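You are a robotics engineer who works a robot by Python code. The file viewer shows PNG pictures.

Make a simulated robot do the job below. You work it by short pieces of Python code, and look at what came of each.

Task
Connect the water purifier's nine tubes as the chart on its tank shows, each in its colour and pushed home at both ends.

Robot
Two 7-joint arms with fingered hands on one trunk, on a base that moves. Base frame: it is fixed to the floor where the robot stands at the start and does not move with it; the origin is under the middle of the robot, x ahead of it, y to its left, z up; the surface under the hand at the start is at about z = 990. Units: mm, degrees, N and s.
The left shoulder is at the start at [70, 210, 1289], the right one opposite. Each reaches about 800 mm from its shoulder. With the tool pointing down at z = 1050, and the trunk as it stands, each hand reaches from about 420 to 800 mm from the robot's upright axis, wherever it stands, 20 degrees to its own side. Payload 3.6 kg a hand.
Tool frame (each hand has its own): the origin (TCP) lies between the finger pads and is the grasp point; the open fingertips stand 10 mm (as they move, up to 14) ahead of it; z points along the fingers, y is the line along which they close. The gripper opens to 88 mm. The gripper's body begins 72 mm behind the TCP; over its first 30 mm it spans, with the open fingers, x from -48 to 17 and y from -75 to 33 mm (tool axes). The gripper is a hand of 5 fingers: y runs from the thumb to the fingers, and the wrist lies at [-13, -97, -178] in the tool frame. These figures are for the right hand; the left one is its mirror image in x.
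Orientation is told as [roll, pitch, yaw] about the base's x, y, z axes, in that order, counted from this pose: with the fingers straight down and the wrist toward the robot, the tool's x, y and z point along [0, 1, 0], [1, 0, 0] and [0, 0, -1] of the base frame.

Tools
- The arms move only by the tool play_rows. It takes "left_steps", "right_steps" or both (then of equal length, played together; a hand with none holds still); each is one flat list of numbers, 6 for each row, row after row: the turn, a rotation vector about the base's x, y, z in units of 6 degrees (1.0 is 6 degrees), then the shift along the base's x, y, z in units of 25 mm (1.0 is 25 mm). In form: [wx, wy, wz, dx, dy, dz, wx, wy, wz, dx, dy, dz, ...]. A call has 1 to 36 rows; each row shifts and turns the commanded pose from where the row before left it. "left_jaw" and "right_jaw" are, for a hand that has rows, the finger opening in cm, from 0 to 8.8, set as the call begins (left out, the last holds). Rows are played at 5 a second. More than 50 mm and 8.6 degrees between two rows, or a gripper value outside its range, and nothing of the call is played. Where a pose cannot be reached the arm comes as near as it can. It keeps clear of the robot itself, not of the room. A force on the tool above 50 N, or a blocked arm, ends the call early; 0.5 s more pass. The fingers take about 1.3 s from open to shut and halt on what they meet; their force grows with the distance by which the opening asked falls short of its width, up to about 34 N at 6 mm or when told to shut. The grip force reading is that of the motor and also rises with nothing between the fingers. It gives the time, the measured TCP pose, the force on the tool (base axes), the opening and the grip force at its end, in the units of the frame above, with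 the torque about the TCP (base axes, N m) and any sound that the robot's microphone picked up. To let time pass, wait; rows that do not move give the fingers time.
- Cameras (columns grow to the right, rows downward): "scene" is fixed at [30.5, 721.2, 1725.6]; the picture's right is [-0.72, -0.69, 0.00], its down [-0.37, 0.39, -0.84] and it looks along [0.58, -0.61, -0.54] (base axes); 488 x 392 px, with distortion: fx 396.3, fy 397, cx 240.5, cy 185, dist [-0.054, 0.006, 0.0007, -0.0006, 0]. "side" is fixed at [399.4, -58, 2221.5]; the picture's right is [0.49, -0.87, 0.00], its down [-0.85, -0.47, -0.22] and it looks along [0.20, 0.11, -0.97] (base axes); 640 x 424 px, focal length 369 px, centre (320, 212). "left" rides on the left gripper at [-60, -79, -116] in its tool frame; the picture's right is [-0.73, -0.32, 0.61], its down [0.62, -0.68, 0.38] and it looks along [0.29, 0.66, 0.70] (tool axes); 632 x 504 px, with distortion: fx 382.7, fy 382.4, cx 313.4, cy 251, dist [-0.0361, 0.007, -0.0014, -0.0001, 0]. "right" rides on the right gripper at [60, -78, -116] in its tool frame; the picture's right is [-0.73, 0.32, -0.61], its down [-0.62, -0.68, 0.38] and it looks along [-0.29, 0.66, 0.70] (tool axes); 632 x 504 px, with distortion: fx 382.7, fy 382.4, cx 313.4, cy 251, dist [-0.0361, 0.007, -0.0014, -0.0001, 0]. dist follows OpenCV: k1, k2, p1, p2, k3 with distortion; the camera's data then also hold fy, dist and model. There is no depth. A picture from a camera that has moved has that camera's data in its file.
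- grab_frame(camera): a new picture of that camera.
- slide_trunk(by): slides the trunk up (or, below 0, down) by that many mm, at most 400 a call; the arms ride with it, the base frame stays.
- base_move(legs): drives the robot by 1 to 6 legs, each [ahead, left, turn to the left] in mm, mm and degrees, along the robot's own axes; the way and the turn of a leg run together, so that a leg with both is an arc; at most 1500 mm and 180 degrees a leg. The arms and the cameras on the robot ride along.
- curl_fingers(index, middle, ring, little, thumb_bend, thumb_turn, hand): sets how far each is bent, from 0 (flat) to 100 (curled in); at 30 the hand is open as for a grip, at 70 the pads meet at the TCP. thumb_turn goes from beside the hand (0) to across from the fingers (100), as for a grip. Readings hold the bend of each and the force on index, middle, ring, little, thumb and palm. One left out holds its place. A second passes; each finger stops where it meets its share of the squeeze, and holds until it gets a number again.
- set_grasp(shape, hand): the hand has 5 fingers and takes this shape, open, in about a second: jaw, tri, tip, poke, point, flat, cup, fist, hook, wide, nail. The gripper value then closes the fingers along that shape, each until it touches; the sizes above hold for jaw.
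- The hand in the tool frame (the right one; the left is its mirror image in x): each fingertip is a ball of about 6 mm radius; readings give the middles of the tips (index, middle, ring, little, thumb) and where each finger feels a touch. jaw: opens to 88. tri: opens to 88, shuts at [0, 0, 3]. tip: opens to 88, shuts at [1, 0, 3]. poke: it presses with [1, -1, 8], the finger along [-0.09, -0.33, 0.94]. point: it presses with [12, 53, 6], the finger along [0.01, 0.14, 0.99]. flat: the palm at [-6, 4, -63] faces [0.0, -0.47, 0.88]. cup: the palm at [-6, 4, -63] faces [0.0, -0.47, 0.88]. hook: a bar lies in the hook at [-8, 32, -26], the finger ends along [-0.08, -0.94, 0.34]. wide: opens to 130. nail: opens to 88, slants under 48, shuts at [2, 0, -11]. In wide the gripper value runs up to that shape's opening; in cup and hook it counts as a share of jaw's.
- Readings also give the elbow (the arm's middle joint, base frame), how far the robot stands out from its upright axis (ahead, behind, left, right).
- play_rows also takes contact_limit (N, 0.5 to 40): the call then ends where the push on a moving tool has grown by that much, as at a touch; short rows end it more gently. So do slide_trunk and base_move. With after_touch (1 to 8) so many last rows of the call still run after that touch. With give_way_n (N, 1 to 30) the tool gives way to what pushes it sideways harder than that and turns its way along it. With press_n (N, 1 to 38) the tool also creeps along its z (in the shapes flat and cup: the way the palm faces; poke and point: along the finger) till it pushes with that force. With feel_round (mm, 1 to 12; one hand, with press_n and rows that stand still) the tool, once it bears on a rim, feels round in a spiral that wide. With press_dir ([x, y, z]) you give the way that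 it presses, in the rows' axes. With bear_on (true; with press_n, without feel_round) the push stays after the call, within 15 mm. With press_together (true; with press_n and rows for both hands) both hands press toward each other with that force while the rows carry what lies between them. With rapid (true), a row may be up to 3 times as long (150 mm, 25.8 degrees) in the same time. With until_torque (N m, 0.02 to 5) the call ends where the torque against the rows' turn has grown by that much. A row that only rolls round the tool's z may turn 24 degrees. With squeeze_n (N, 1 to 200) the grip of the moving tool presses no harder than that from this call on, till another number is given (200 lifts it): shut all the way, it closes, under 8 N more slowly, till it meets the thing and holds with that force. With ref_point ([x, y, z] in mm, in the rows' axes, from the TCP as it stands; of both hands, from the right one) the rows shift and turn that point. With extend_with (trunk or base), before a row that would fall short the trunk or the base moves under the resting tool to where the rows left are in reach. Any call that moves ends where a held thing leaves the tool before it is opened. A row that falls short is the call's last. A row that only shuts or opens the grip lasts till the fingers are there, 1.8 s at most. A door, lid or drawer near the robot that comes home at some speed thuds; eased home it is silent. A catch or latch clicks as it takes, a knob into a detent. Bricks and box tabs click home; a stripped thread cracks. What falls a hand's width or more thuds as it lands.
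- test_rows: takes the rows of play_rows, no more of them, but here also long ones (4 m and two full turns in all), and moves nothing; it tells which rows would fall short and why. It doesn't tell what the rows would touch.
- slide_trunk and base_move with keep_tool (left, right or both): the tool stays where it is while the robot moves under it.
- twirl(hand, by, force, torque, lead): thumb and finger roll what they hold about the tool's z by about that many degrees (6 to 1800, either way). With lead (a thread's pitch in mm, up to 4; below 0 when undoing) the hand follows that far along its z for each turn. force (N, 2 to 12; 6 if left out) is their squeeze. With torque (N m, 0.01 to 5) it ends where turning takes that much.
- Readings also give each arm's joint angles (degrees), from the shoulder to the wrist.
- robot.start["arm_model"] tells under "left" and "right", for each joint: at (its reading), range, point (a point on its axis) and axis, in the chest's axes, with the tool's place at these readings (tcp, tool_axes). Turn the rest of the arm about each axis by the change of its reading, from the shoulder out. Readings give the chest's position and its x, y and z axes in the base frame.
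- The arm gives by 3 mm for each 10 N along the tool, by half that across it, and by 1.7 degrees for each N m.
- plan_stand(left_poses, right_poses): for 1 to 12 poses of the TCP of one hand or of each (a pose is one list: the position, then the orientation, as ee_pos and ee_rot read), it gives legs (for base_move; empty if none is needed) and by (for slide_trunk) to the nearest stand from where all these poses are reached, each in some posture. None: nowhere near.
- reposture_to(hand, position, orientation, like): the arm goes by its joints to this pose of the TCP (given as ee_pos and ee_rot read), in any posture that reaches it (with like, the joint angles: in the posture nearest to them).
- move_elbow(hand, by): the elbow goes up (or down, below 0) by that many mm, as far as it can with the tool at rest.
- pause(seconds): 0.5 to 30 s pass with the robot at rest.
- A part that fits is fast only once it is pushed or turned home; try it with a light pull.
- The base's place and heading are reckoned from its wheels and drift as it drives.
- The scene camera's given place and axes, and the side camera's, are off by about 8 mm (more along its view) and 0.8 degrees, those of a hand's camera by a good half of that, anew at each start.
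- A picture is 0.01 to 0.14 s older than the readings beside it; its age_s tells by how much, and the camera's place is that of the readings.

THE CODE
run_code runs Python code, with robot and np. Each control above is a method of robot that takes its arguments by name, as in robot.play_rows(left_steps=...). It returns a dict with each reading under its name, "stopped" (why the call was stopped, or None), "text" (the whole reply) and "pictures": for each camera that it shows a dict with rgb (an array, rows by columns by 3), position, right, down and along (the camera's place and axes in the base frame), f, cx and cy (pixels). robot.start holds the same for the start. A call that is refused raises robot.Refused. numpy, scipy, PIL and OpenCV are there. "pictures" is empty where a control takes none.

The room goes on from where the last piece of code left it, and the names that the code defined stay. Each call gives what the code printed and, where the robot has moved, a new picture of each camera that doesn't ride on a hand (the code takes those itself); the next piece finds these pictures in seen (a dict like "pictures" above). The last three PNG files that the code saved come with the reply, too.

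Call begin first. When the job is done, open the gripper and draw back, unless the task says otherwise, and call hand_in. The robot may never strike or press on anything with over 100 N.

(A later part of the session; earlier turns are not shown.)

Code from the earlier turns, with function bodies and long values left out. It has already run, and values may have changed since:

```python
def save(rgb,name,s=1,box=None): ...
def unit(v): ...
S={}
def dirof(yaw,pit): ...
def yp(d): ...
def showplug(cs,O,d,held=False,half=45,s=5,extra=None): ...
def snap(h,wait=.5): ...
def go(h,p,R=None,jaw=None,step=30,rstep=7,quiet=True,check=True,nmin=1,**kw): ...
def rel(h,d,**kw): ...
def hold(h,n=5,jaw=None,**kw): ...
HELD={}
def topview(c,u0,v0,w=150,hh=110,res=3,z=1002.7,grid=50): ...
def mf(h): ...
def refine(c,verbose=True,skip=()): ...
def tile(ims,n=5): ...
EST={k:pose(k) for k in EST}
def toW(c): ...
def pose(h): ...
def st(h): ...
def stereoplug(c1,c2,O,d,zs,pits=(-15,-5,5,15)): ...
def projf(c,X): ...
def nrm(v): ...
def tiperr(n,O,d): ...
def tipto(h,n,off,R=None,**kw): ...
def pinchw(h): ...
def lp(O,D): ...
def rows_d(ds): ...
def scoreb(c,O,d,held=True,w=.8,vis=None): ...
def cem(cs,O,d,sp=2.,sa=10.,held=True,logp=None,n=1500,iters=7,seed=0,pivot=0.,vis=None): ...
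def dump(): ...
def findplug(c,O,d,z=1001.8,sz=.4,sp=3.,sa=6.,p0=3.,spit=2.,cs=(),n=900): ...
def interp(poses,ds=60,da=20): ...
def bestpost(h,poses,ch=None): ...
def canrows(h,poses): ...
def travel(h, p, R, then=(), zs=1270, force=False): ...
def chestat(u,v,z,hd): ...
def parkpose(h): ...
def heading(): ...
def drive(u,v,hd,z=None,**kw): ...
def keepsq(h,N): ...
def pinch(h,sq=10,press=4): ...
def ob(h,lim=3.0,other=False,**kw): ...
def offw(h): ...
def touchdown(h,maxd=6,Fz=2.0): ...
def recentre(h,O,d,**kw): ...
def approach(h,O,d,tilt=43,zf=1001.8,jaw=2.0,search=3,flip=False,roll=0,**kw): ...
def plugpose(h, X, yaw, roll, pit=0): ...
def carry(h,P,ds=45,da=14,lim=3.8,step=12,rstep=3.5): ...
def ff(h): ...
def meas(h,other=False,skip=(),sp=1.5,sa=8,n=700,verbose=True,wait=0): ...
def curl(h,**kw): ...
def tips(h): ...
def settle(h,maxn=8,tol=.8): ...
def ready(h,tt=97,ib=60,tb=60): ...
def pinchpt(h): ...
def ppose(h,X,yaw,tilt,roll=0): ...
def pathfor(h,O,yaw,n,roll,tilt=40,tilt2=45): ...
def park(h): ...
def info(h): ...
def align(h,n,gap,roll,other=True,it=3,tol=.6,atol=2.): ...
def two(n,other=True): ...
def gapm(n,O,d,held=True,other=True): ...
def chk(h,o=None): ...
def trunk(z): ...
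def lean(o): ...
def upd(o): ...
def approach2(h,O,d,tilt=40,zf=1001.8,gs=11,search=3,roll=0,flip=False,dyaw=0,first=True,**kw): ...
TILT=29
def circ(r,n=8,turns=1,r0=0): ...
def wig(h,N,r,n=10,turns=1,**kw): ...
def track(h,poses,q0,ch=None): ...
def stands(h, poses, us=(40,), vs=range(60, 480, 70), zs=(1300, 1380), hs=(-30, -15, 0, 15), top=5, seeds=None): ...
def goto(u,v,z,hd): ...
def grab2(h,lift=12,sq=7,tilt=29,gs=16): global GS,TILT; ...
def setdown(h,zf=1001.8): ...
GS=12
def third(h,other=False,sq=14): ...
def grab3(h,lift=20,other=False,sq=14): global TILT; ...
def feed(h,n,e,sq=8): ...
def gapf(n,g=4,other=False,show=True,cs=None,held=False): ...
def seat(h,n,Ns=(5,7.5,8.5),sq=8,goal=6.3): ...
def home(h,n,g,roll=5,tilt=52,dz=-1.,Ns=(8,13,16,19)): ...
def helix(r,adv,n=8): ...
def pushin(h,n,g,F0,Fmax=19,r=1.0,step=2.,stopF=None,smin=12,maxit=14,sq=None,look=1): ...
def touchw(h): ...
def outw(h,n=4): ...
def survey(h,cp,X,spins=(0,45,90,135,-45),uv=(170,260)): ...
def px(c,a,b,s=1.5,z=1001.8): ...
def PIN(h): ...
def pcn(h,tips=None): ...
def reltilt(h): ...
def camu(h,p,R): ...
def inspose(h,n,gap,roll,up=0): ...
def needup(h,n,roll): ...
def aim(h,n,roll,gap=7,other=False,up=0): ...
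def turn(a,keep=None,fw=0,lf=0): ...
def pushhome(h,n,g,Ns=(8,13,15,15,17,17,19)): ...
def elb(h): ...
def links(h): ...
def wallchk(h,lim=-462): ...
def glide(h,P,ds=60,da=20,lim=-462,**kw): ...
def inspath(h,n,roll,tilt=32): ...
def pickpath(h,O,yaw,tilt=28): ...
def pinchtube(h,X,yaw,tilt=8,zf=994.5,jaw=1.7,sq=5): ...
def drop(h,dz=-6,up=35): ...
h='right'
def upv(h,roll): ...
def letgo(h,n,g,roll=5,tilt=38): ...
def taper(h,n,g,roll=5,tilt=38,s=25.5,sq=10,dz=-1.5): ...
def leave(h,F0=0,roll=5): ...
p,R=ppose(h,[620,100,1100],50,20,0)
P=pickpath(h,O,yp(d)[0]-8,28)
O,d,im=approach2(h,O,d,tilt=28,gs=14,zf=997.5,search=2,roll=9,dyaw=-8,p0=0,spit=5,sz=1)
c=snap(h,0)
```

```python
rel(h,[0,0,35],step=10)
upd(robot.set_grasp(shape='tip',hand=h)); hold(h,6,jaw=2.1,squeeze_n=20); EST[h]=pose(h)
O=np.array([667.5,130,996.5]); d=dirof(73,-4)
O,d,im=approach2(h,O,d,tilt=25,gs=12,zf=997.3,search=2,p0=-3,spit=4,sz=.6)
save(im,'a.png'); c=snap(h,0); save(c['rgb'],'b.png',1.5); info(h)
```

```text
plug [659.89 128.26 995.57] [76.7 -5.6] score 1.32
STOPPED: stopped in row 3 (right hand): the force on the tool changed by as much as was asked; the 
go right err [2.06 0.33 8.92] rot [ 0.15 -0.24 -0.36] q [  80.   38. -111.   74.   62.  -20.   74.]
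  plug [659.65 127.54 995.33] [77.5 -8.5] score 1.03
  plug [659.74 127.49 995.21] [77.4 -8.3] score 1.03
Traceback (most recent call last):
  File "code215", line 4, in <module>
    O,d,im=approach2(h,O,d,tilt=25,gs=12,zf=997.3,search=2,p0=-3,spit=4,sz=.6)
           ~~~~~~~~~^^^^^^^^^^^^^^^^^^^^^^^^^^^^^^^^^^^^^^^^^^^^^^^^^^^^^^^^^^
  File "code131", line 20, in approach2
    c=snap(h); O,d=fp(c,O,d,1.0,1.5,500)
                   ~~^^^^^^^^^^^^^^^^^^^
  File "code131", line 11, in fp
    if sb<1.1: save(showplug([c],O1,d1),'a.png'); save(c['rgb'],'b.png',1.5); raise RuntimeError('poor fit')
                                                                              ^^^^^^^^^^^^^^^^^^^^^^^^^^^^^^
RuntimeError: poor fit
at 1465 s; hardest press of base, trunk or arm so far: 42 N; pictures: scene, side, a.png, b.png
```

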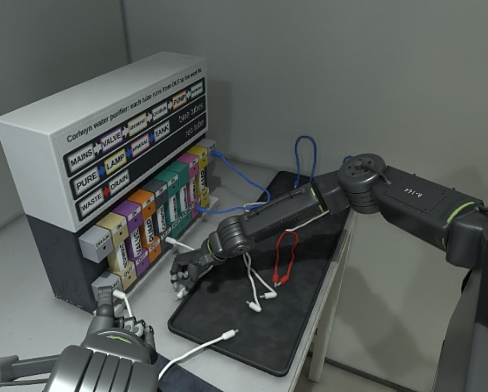

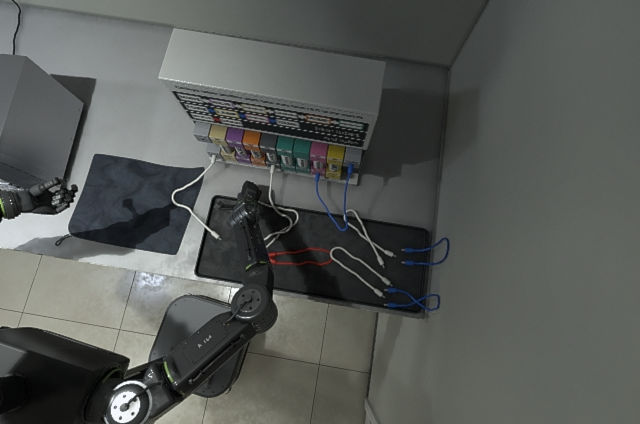

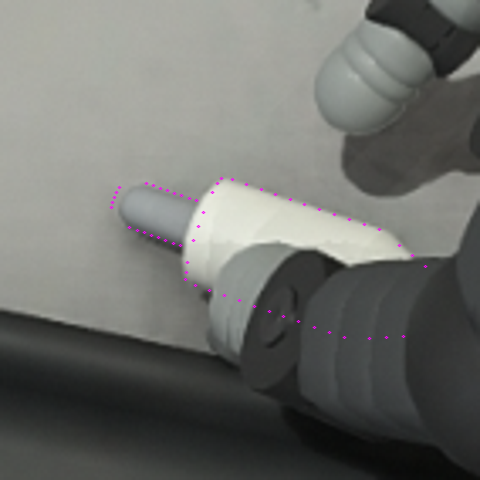

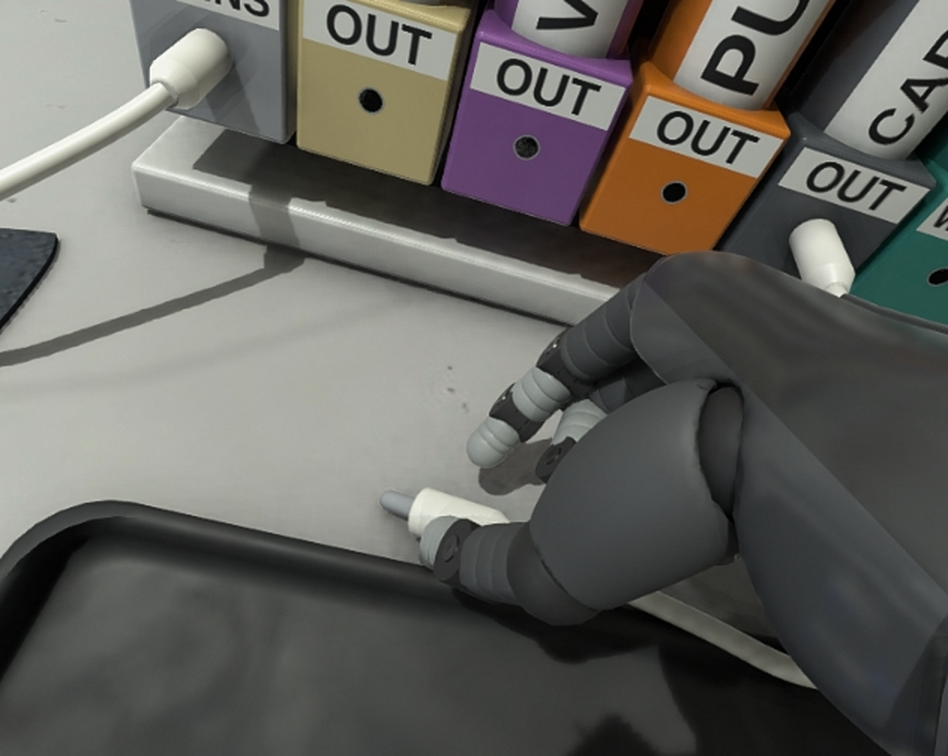

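```python
rel(h,[0,0,35],step=10)
upd(robot.set_grasp(shape='poke',hand=h)); EST[h]=pose(h); print(S[h+'_fingertips'][0])
p,R=ppose(h,[650.5,136,1030],72,10,-15); go(h,p,R,step=10,rstep=4)
c=snap(h); refine(c,False); save(c['rgb'],'a.png',1.5)
tipw=lambda: EST[h][0]+EST[h][1]@np.array(S[h+'_fingertips'][0])
print(tipw()); O,d,sb=findplug(c,[659.7,127.5,996],dirof(77,-5),997.3,p0=-4,spit=3,sz=.5); save(showplug([c],O,d),'b.png')
```

```text
[0.9, 3.5, 3.5]
[ 648.49  136.4  1030.5 ]
  plug [659.63 125.75 995.54] [79.8 -7.5] score 1.27
at 1471 s; hardest press of base, trunk or arm so far: 42 N; pictures: scene, side, a.png, b.png
```

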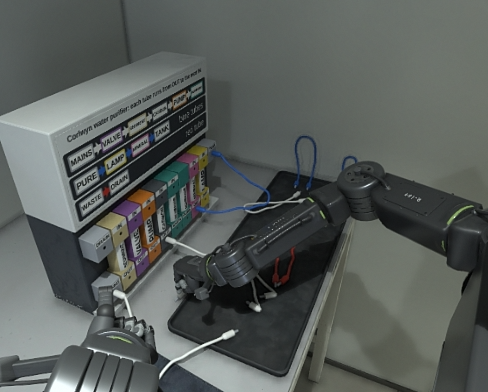

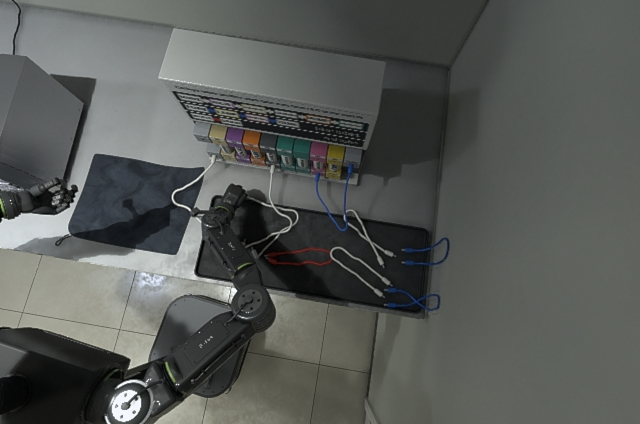

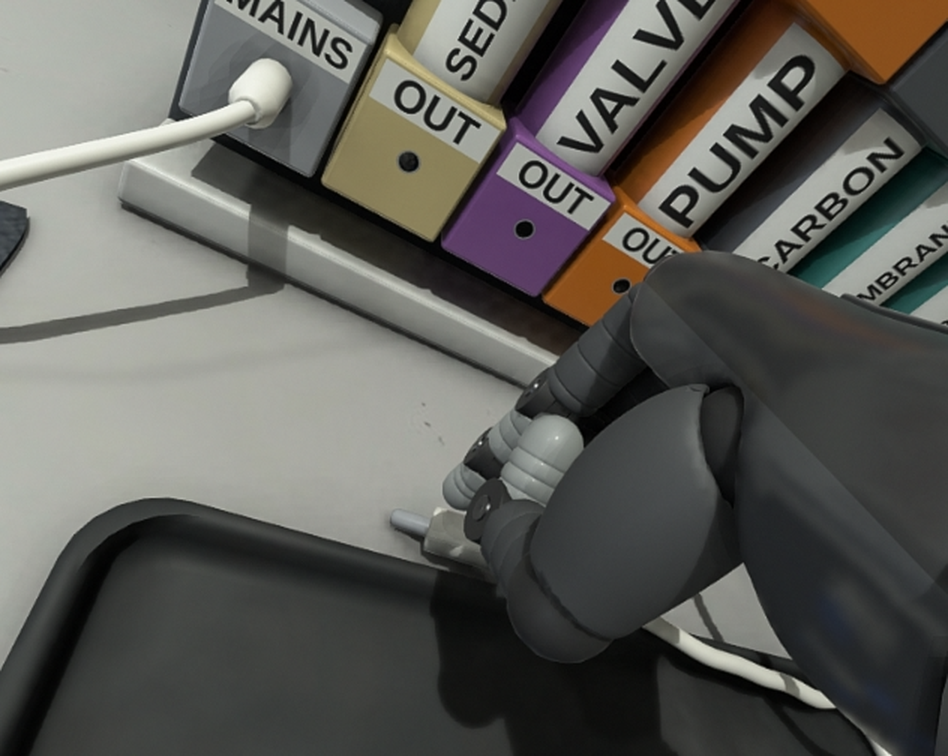

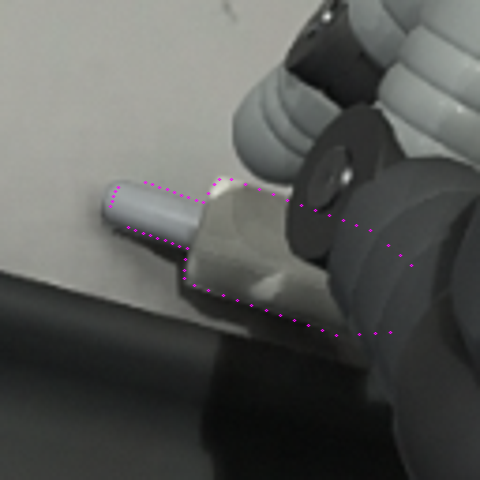

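```python
rel(h,np.array([650.5,133.5,1008])-tipw(),step=8,contact_limit=3)
rel(h,np.array([651,133.5,996.5])-tipw(),step=2.5,contact_limit=2.5); EST[h]=pose(h); print(tipw())
rel(h,[8,-3,.3],step=3,contact_limit=3); rel(h,[28,-13,0],step=4,contact_limit=3); EST[h]=pose(h); print(tipw())
rel(h,[-6,0,35],step=10)
upd(robot.set_grasp(shape='nail',hand=h)); hold(h,6,jaw=2.1,squeeze_n=20); EST[h]=pose(h)
c=snap(h); refine(c,False); save(c['rgb'],'a.png',1.5)
```

```text
[652.66 134.98 996.64]
[687.94 119.04 996.14]
at 1484 s; hardest press of base, trunk or arm so far: 42 N; pictures: scene, side, a.png
```

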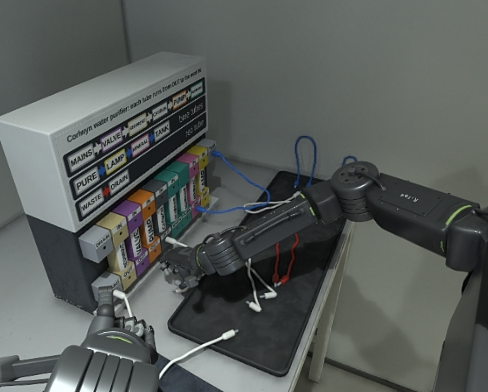

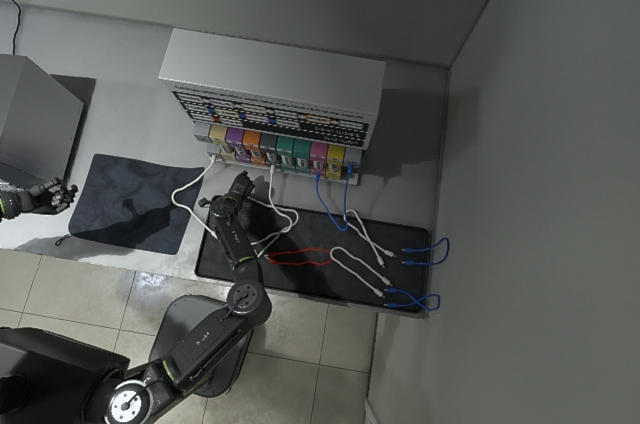

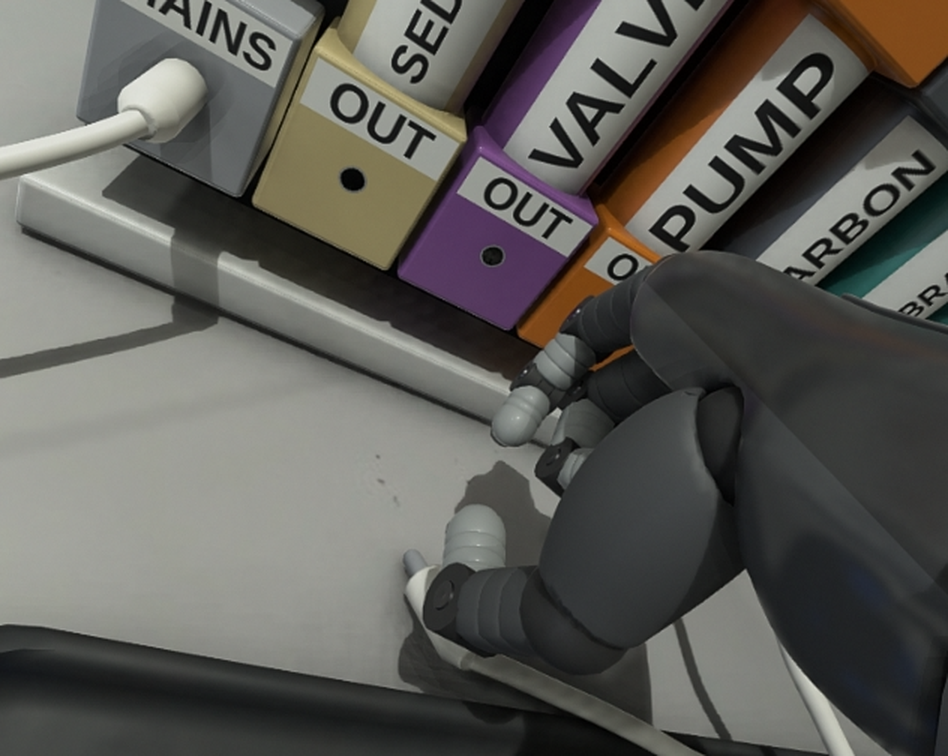

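```python
O,d=px(c,(421,578),(466,664),z=996)
p,R=pickpath(h,O,yp(d)[0],28)[1]; go(h,p+[0,0,40]-d*25,R,step=10,rstep=5)
O,d,im=approach2(h,O,d,tilt=28,gs=13,zf=996.3,search=3,p0=-2,spit=4,sz=.6)
save(im,'a.png'); c=snap(h,0); save(c['rgb'],'b.png',1.5); info(h)
```

```text
px [674.7 111.2 996. ] 32
  plug [676.13 109.07 992.71] [ 19.2 -17.2] score 1.27
  plug [675.84 110.15 994.72] [24.  -5.8] score 1.27
STOPPED: stopped in row 3 (right hand): the force on the tool changed by as much as was asked; the 
go right err [-0.7  -0.33  5.42] rot [ 0.03  0.22 -0.33] q [ 66.  27. -92.  73.  25. -70. 138.]
  plug [682.92 113.13 994.83] [14.6 -5. ] score 0.99
  plug [682.28 113.02 995.08] [ 5.5 -5. ] score 1.46
STOPPED: stopped in row 4 (right hand): the force on the tool changed by as much as was asked; the 
go right err [-5.75 -6.11 11.88] rot [ 0.06  0.22 11.63] q [ 66.  26. -92.  72.  25. -72. 139.]
  touch 1.2 [0.0, 0.0, 1.6, 0.1, 0.0, 0.0] [None, None, [-28.9, 21.3, -23.6], None, None] z 1008.8
  plug [685.85 111.78 994.95] [ 8.5 -9.5] score 0.95
  plug [686.28 111.86 993.96] [ 15.7 -10.8] score 1.40
   bend [71.0, 93.0] [50.0, 100.0] I [2.4, 17.2, -11.4] M [-7.4, -3.1, -39.1] T [1.8, -17.3, -11.3] ff [0.0, 0.0, 0.1] touch []
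at 1495 s; hardest press of base, trunk or arm so far: 42 N; pictures: scene, side, a.png, b.png
```

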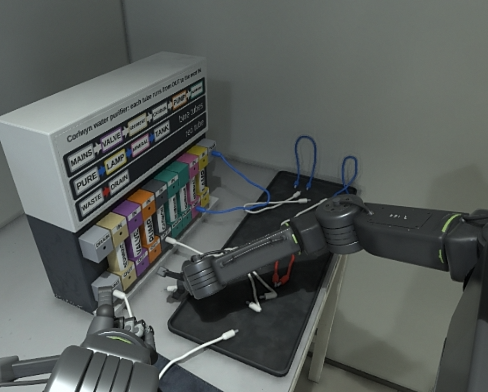

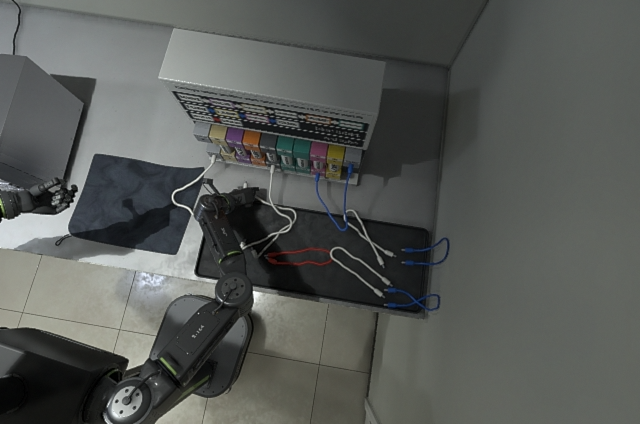

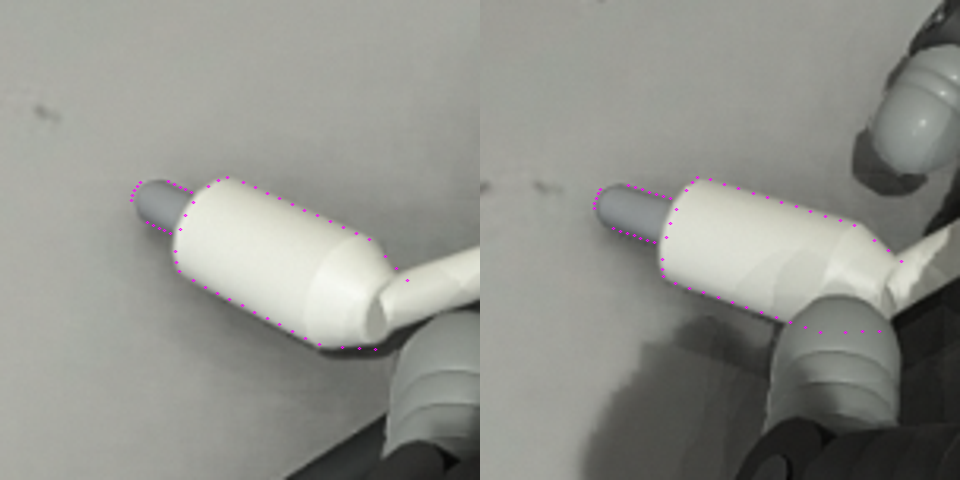

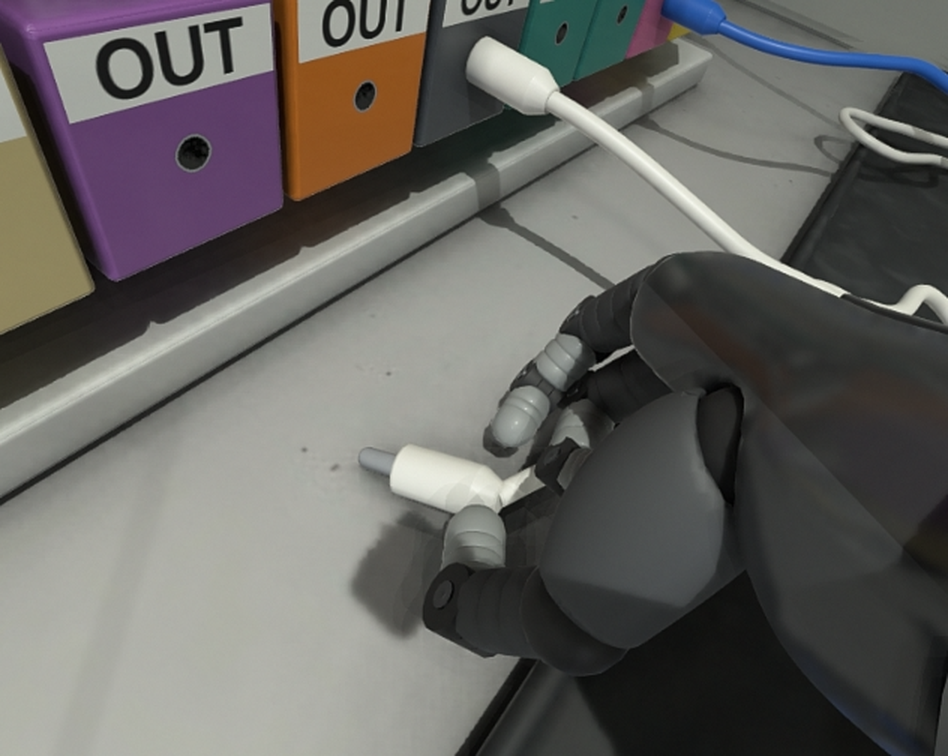

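```python
rel(h,[0,0,14],step=6)
O=np.array([686,112,995.5]); d=dirof(12,-6)
p,R=ppose(h,O-12*d+[0,0,20],14,10); go(h,p,R,step=6,rstep=4)
c=snap(h); refine(c,False); O,d,sb=findplug(c,O,d,996.3,p0=-5,spit=3,sz=.4)
X=O-11*dirof(yp(d)[0],0); X[2]=996
p,R=ppose(h,X,np.clip(yp(d)[0],5,25),10); go(h,p+[0,0,8],R,step=4,contact_limit=3); go(h,p+[0,0,1.5],R,step=1.5,contact_limit=3); touchdown(h)
ims=[showplug([c],O,d)]
O,d,cs=grab2(h,16,tilt=15,gs=11,sq=10); info(h)
save(tile(ims,2),'a.png')
```

```text
plug [682.05 111.56 994.75] [18.3 -6.4] score 1.70
  touch 1.4 [0.0, 0.0, 0.1, 0.0, 0.5, 0.1] [None, None, None, None, [-2.3, -13.2, -5.1]] z 996.7
Traceback (most recent call last):
  File "code219", line 8, in <module>
    O,d,cs=grab2(h,16,tilt=15,gs=11,sq=10); info(h)
           ~~~~~^^^^^^^^^^^^^^^^^^^^^^^^^^
  File "code147", line 4, in grab2
    rel(h,[0,0,lift],step=6); chk(h); return ob(h,6)
                              ~~~^^^
  File "code123", line 2, in chk
    if (o and o.get('stopped') and 'left the tool' in o['stopped']) or S[h+'_finger forces'][4]<.6: raise RuntimeError('lost')
                                                                                                    ^^^^^^^^^^^^^^^^^^^^^^^^^^
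RuntimeError: lost
at 1507 s; hardest press of base, trunk or arm so far: 42 N; pictures: scene, side
```

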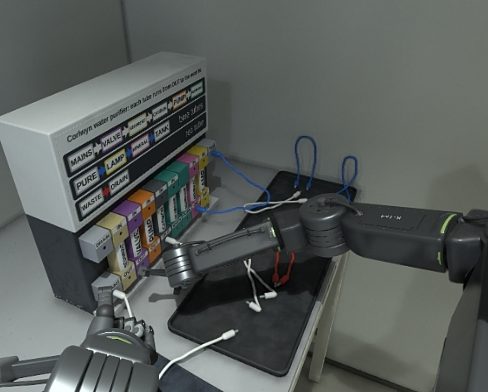

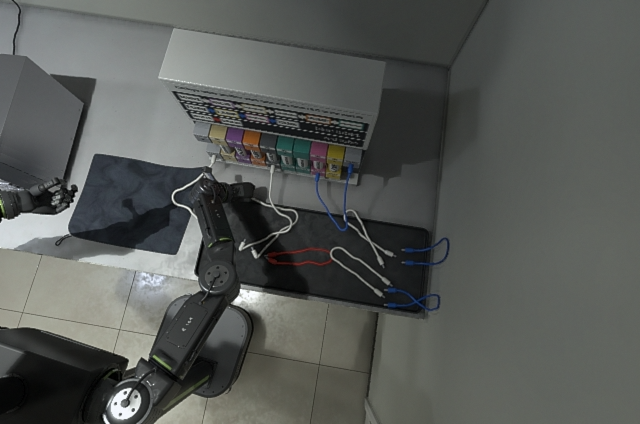

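```python
c=snap(h); save(c['rgb'],'b.png',1.5); info(h)
```

```text
bend [77.0, 100.0] [53.0, 100.0] I [3.7, 0.6, -11.6] M [-7.1, -2.7, -50.0] T [2.4, -6.3, -12.2] ff [0.1, 1.9, 0.1] touch [[-4.9, 3.1, -27.2]]
at 1508 s; hardest press of base, trunk or arm so far: 42 N; pictures: scene, side, b.png
```

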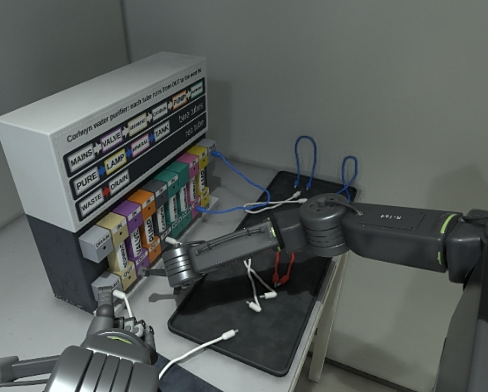

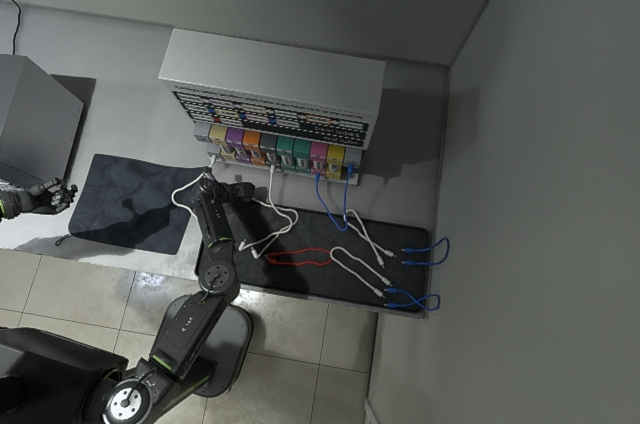

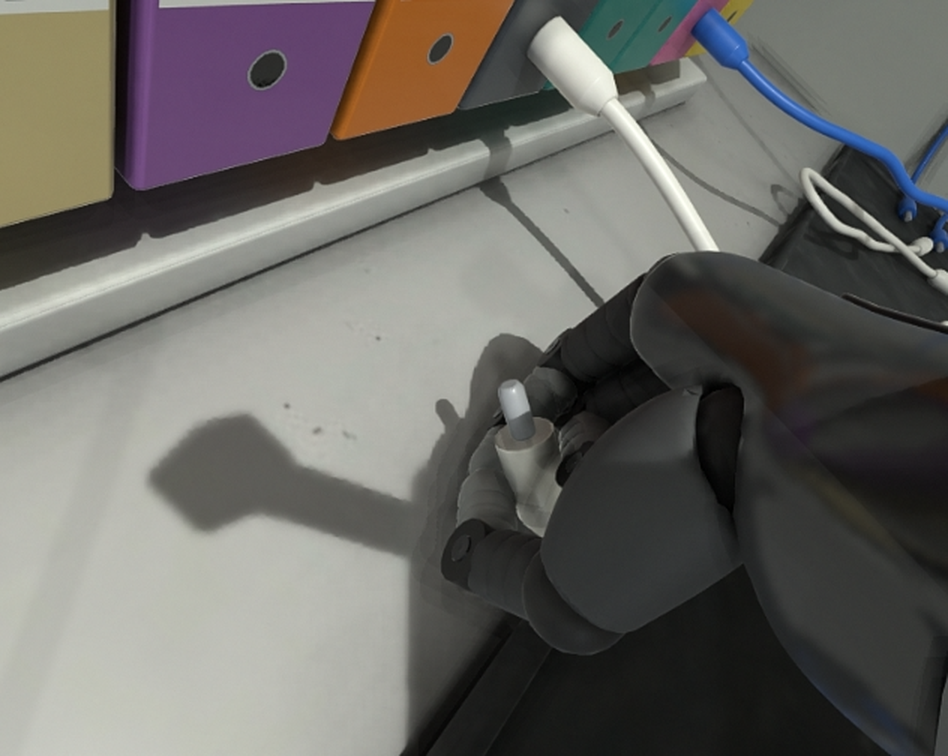

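```python
p,R=ppose(h,[660,125,1026],25,10); go(h,p,R,step=6,rstep=3)
p,R=ppose(h,[560,135,1022],35,10); go(h,p,R,step=8,rstep=3)
p,R=ppose(h,[580,135,1008],30,10); go(h,p,R,step=4,rstep=3,contact_limit=3)
hold(h,7,jaw=2.8,squeeze_n=20); EST[h]=pose(h)
rel(h,[-8,0,28],step=6,contact_limit=6)
p,R=ppose(h,[535,115,1060],40,28); go(h,p,R,step=12,rstep=5)
c=snap(h); refine(c,False); save(c['rgb'],'b.png',1.5); info(h)
```

```text
bend [68.0, 93.0] [50.0, 100.0] I [1.5, 20.6, -11.2] M [-7.1, -2.8, -39.8] T [1.7, -20.5, -12.0] ff [0.1, 0.1, 0.1] touch []
at 1521 s; hardest press of base, trunk or arm so far: 42 N; pictures: scene, side, b.png
```

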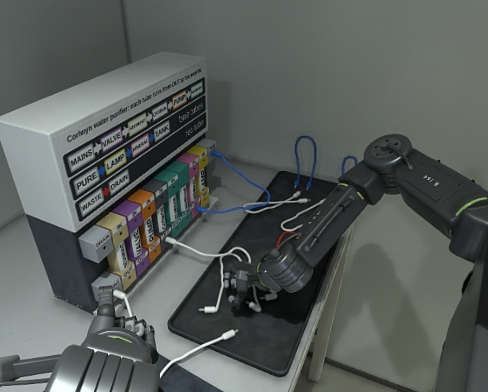

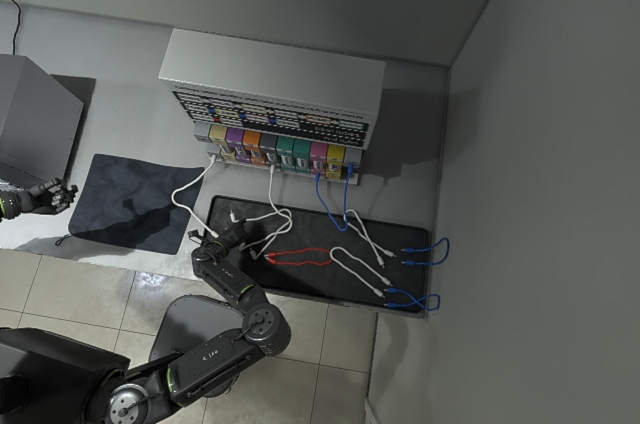

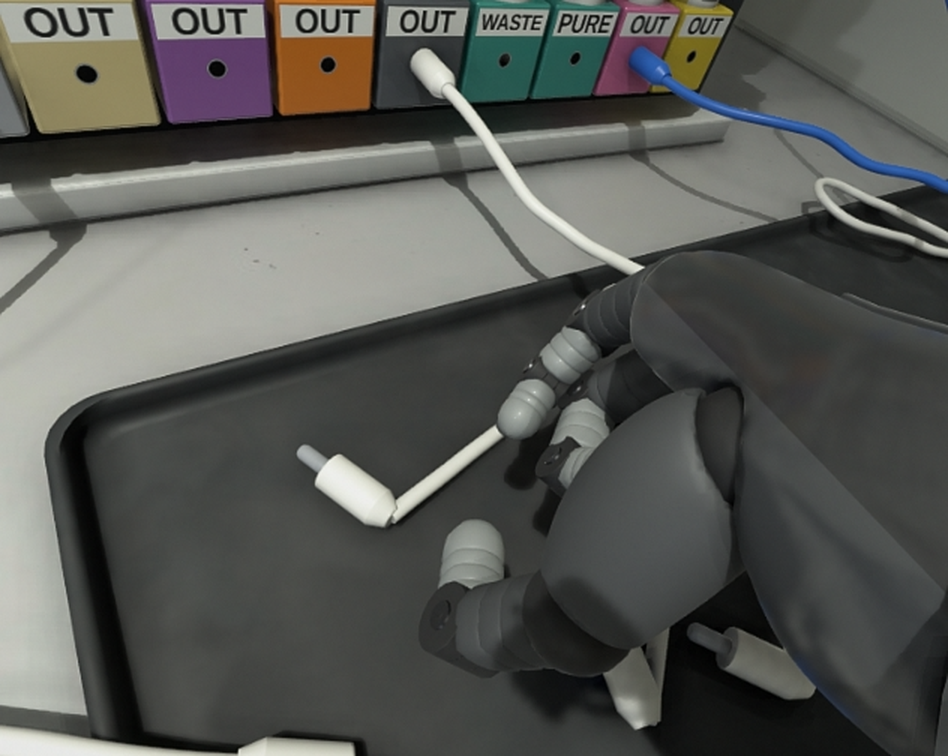

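```python
def outd(h,d,n=5):
    v=[]
    for k in range(n):
        hold(h,1); t=S.get(h+'_touch'); tp=np.array(S[h+'_fingertips']); R=EST[h][1]
        if not t or not t[0] or not t[4]: continue
        up=unit(np.cross(d,R@(tp[0]-tp[4]))); up=up if up@R[:,2]<0 else -up
        v.append(-12*np.mean([unit(R@(np.array(t[i])-tp[i]))@up for i in (0,4)]))
    return np.mean(v) if v else None
def grab3(h,d,lift=12,sq=11,tilt=28,gs=14,pre=1.5,lo=-1.1,hi=.9):
    global TILT,GS
    if pre: rel(h,[0,0,pre],step=1)
    for k in range(3):
        hold(h,7,jaw=0,squeeze_n=sq); w=outd(h,d); print('   out',None if w is None else round(w,1),'z %.1f'%pinchpt(h)[2],'ff',S[h+'_finger forces'][:5],'Fz %.1f'%mf(h)[2])
        if (w is not None and lo<w<hi) or k==2: break
        hold(h,5,jaw=1.9,squeeze_n=20); rel(h,[0,0,np.clip(-(w if w is not None else -3)*.7,-2,2)],step=1)
    HELD.pop(h,None); GS=gs; TILT=tilt-3
    rel(h,[0,0,lift],step=6); chk(h); r=ob(h,6); print('   out',outd(h,r[1])); return r
O,d=px(c,(329,471),(388,518))
O,d,sb=findplug(c,O,d); hold(h,4,jaw=2.0,squeeze_n=20)
O,d,im=approach2(h,O,d,tilt=28,gs=13,search=1.5)
ims=[im[:,-480:]]
O,d,cs=grab3(h,d,gs=13); info(h)
save(tile(ims,2),'a.png')
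```

```text
px [ 582.3  137.5 1001.8] 24
  plug [ 583.07  137.81 1001.92] [26.9  3.3] score 2.66
  plug [ 583.67  138.44 1002.11] [27.8  4. ] score 2.71
  plug [ 582.73  138.89 1002.2 ] [27.6  3.7] score 2.52
  touch 3.9 [1.3, 0.8, 0.0, 0.0, 1.1, 0.0] [[-2.4, 12.1, -5.4], [-7.4, -1.1, -21.0], None, None, [-2.6, -16.2, -6.1]] z 1000.5
  plug [ 582.21  138.56 1002.22] [27.8  4.2] score 2.51
   out 3.1 z 1002.6 ff [9.1, 0.0, 0.0, 0.0, 9.8] Fz 0.2
   out 3.7 z 1000.6 ff [13.6, 0.0, 0.1, 0.0, 11.3] Fz 2.4
   out 10.9 z 998.6 ff [6.9, 0.0, 0.0, 0.1, 2.1] Fz 9.5
Traceback (most recent call last):
  File "code222", line 22, in <module>
    O,d,cs=grab3(h,d,gs=13); info(h)
           ~~~~~^^^^^^^^^^^
  File "code222", line 17, in grab3
    rel(h,[0,0,lift],step=6); chk(h); r=ob(h,6); print('   out',outd(h,r[1])); return r
                              ~~~^^^
  File "code123", line 2, in chk
    if (o and o.get('stopped') and 'left the tool' in o['stopped']) or S[h+'_finger forces'][4]<.6: raise RuntimeError('lost')
                                                                                                    ^^^^^^^^^^^^^^^^^^^^^^^^^^
RuntimeError: lost
at 1558 s; hardest press of base, trunk or arm so far: 42 N; pictures: scene, side
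```

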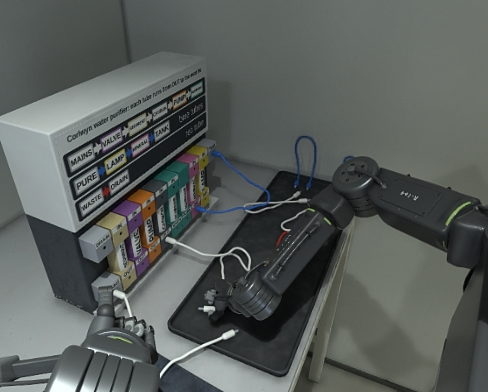

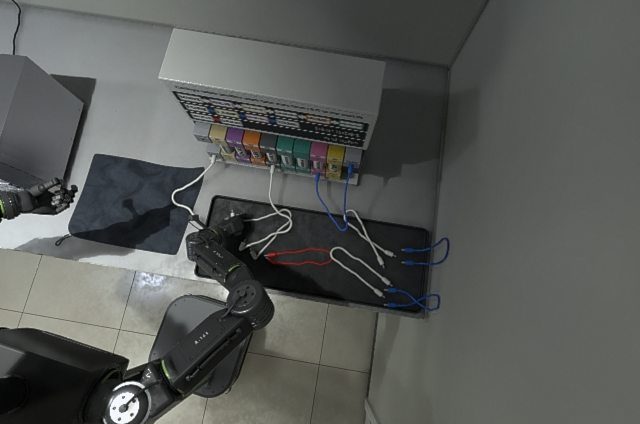

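```python
c=snap(h); save(c['rgb'],'b.png',1.5); info(h); print(pinchpt(h))
```

```text
bend [71.0, 93.0] [50.0, 100.0] I [2.4, 15.9, -10.1] M [-6.2, -3.0, -39.1] T [2.1, -16.5, -10.8] ff [0.0, 0.1, 0.1] touch []
[ 570.43  132.43 1010.22]
at 1560 s; hardest press of base, trunk or arm so far: 42 N; pictures: scene, side, b.png
```

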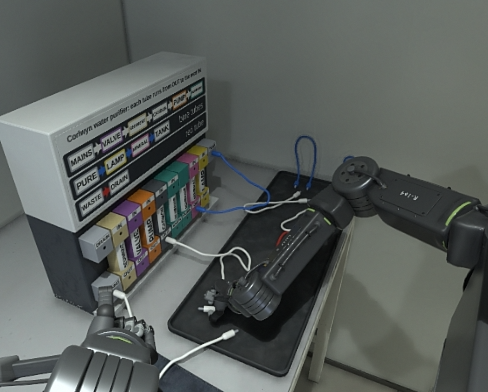

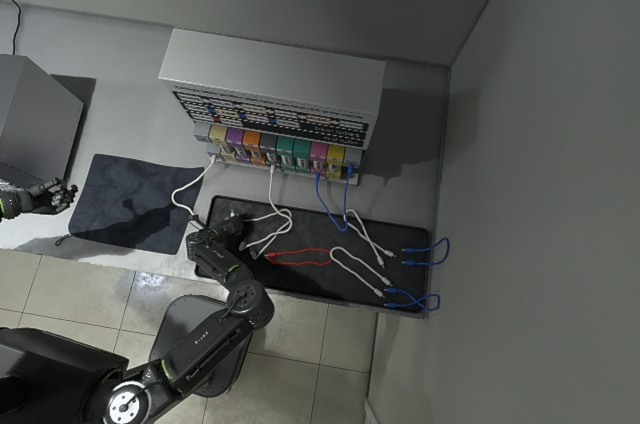

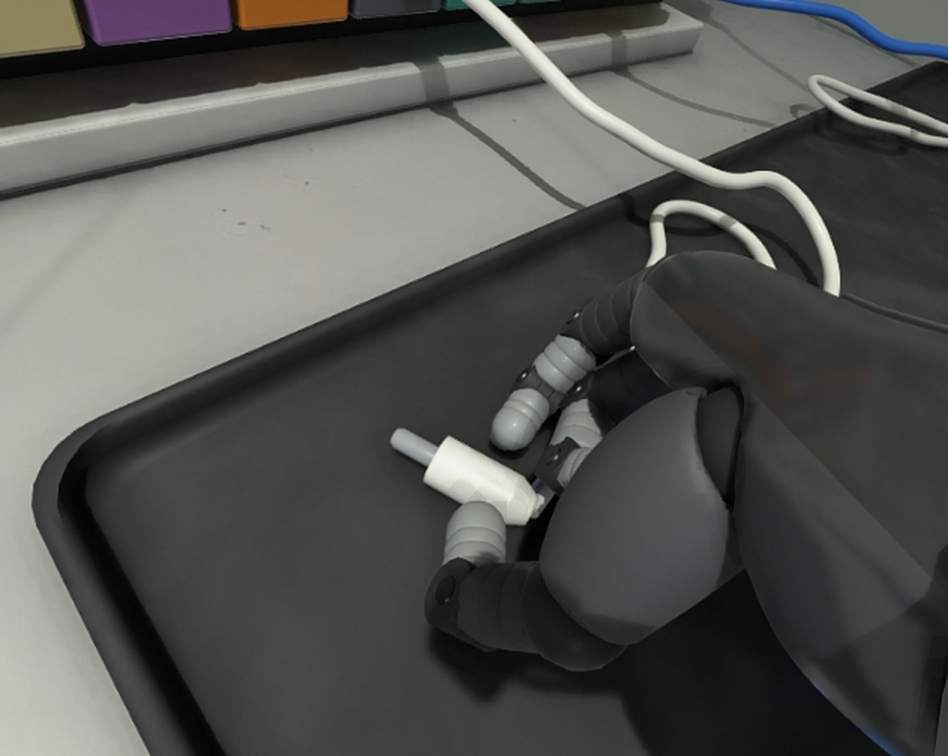

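```python
hold(h,4,jaw=2.0,squeeze_n=20)
O,d,sb=findplug(c,[582.2,138.5,1002.2],dirof(27.8,4))
O,d,im=approach2(h,O,d,tilt=28,gs=13,search=1.5,first=False)
z0=pinchpt(h)[2]; rel(h,[0,0,.8],step=1); hold(h,2); print(pinchpt(h),mf(h)); info(h)
hold(h,7,jaw=0,squeeze_n=10); info(h); hold(h,2); info(h); print(mf(h))
HELD.pop(h,None); GS=13; TILT=25; ims=[]
rel(h,[0,0,6],step=3); ob(h,6); info(h); print(outd(h,d))
for k in range(3):
    upd(robot.pause(seconds=2)); ob(h,6); info(h)
save(tile(ims,4),'a.png',.6)
```

```text
plug [ 585.62  136.81 1002.09] [22.9  3.8] score 2.59
  plug [ 585.45  137.39 1002.08] [22.3  3.8] score 2.54
  touch 1.3 [0.0, 0.9, 0.0, 0.1, 0.0, 0.0] [None, [-8.3, 0.8, -20.0], None, None, None] z 1002.7
  plug [ 586.28  137.72 1002.3 ] [22.7  5.1] score 2.57
[ 574.34  132.71 1002.91] [ 0.02 -0.25  0.44]
   bend [71.0, 93.0] [50.0, 100.0] I [2.4, 15.9, -10.1] M [-7.2, -3.9, -38.6] T [2.0, -16.9, -10.6] ff [0.0, 0.3, 0.0] touch []
   bend [74.0, 100.0] [50.0, 100.0] I [3.7, 9.3, -11.3] M [-7.2, -2.2, -49.2] T [2.3, -13.1, -12.2] ff [8.3, 0.1, 8.2] touch [[3.9, 5.3, -9.1], [3.6, -7.1, -10.2]]
   bend [74.0, 100.0] [50.0, 100.0] I [3.7, 9.3, -11.3] M [-7.2, -2.2, -49.2] T [2.3, -13.1, -12.2] ff [8.4, 0.1, 8.3] touch [[3.9, 4.8, -9.1], [2.2, -8.0, -9.8]]
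[ 0.24  0.16 -0.45]
  t1573 tip [ 595.6  146.1 1009.6] yp [26.3  2.3] tilt 25.9 side -3.6 s 12.6 out 1.9 sc 2.51 ff 8.3 0.0 8.2 op 8.7
   bend [74.0, 100.0] [50.0, 100.0] I [3.7, 9.3, -11.3] M [-7.2, -2.2, -49.2] T [2.3, -11.7, -12.2] ff [8.3, 0.0, 8.2] touch [[3.9, 5.0, -9.4], [2.8, -8.0, -10.5]]
4.807562374336992
  t1577 tip [ 595.5  146.1 1010.1] yp [26.2  2.6] tilt 25.7 side -3.5 s 12.5 out 1.7 sc 2.52 ff 8.4 0.0 8.1 op 8.7
   bend [74.0, 100.0] [50.0, 100.0] I [3.7, 9.3, -11.3] M [-7.2, -2.2, -49.2] T [2.3, -11.7, -12.2] ff [8.4, 0.0, 8.1] touch [[4.4, 4.6, -8.5], [2.6, -8.8, -10.8]]
  t1579 tip [ 595.6  146.  1009.8] yp [26.4  2.4] tilt 25.8 side -3.8 s 12.6 out 1.9 sc 2.52 ff 8.4 0.0 8.1 op 8.7
   bend [74.0, 100.0] [50.0, 100.0] I [3.7, 9.3, -11.3] M [-7.2, -2.2, -49.2] T [2.3, -11.7, -12.2] ff [8.4, 0.0, 8.1] touch [[4.6, 5.3, -8.9], [2.5, -7.8, -10.1]]
  t1581 tip [ 595.4  146.3 1010.3] yp [26.3  2.5] tilt 25.8 side -3.7 s 12.5 out 1.4 sc 2.54 ff 8.3 0.1 8.1 op 8.7
   bend [74.0, 100.0] [50.0, 100.0] I [3.7, 9.3, -11.3] M [-7.2, -2.2, -49.2] T [2.3, -11.7, -12.2] ff [8.3, 0.1, 8.1] touch [[3.9, 4.6, -9.2], [3.4, -7.9, -10.3]]
at 1581 s; hardest press of base, trunk or arm so far: 42 N; pictures: scene, side, a.png
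```

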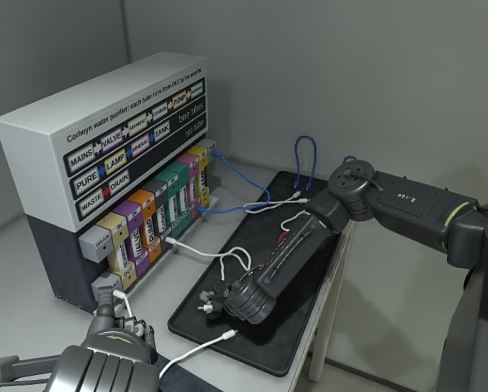

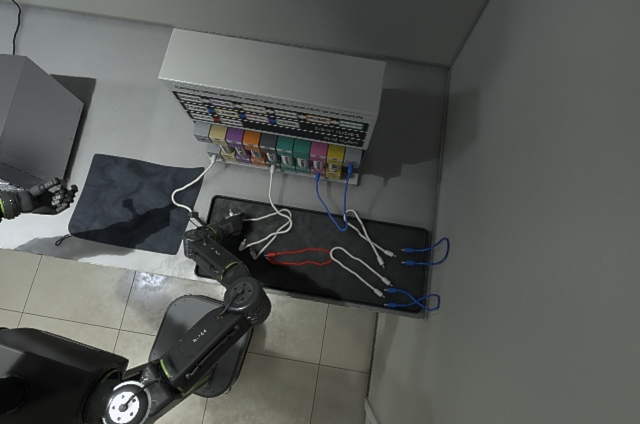

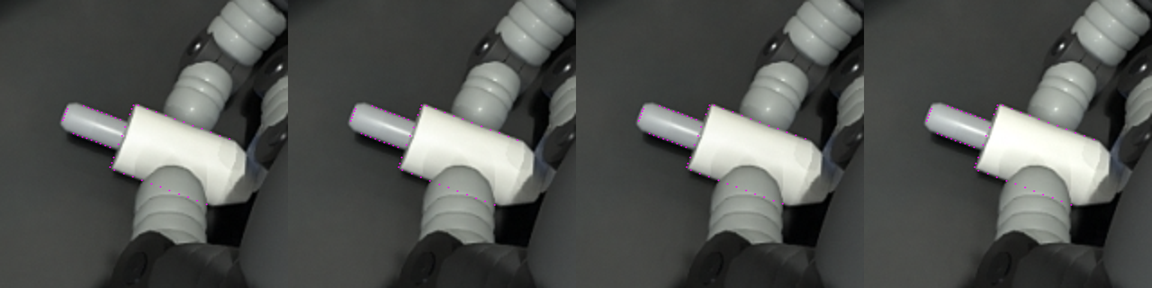

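```python
n='B3'; roll=12; ims=[]
P=[ppose(h,[585,128,1035],20,28),ppose(h,[660,85,1065],5,28,roll),ppose(h,[690,72,1063],0,28,roll)]
O,d,cs=carry(h,P,ds=60,da=22,lim=4.)
up=needup(h,n,roll); print('up',up)
go(h,*inspose(h,n,22,roll,up),step=8,rstep=3); O,d,cs=ob(h,4.5)
save(tile(ims,4),'a.png',.5); save(cs[0]['rgb'],'b.png',1.5); st(h)
```

```text
t1582 tip [ 607.9  139.1 1037.2] yp [22.9  2.4] tilt 25.5 side -3.1 s 12.5 out 0.8 sc 2.52 ff 8.2 0.0 8.2 op 8.7
  t1584 tip [ 645.3  114.  1051.1] yp [13.9  3.2] tilt 25.2 side -1.7 s 11.9 out 1.6 sc 1.66 ff 8.1 0.0 8.4 op 8.6
  t1585 tip [ 685.2   90.2 1066.4] yp [7.3 3.3] tilt 25.2 side -2.9 s 12.5 out 0.9 sc 1.51 ff 8.3 0.0 8.5 op 8.6
  t1586 tip [ 715.9   76.7 1066. ] yp [4.1 2.8] tilt 26.2 side -4.5 s 12.5 out 0.1 sc 1.44 ff 8.1 0.0 8.3 op 8.6
up 6
  t1587 tip [ 730.5   70.3 1060.9] yp [-1.2  5.8] tilt 26.7 side -4.8 s 12.3 out 0.2 sc 1.39 ff 8.2 0.1 8.3 op 8.6
right p [ 709.62   71.17 1046.6 ] q [  79.   20. -103.   56.   50.  -69.  152.] elb [ 354.   38. 1306.] F [-0.38 -0.18 -1.  ] open 8.6 grip 9.4
at 1587 s; hardest press of base, trunk or arm so far: 42 N; pictures: scene, side, a.png, b.png
```

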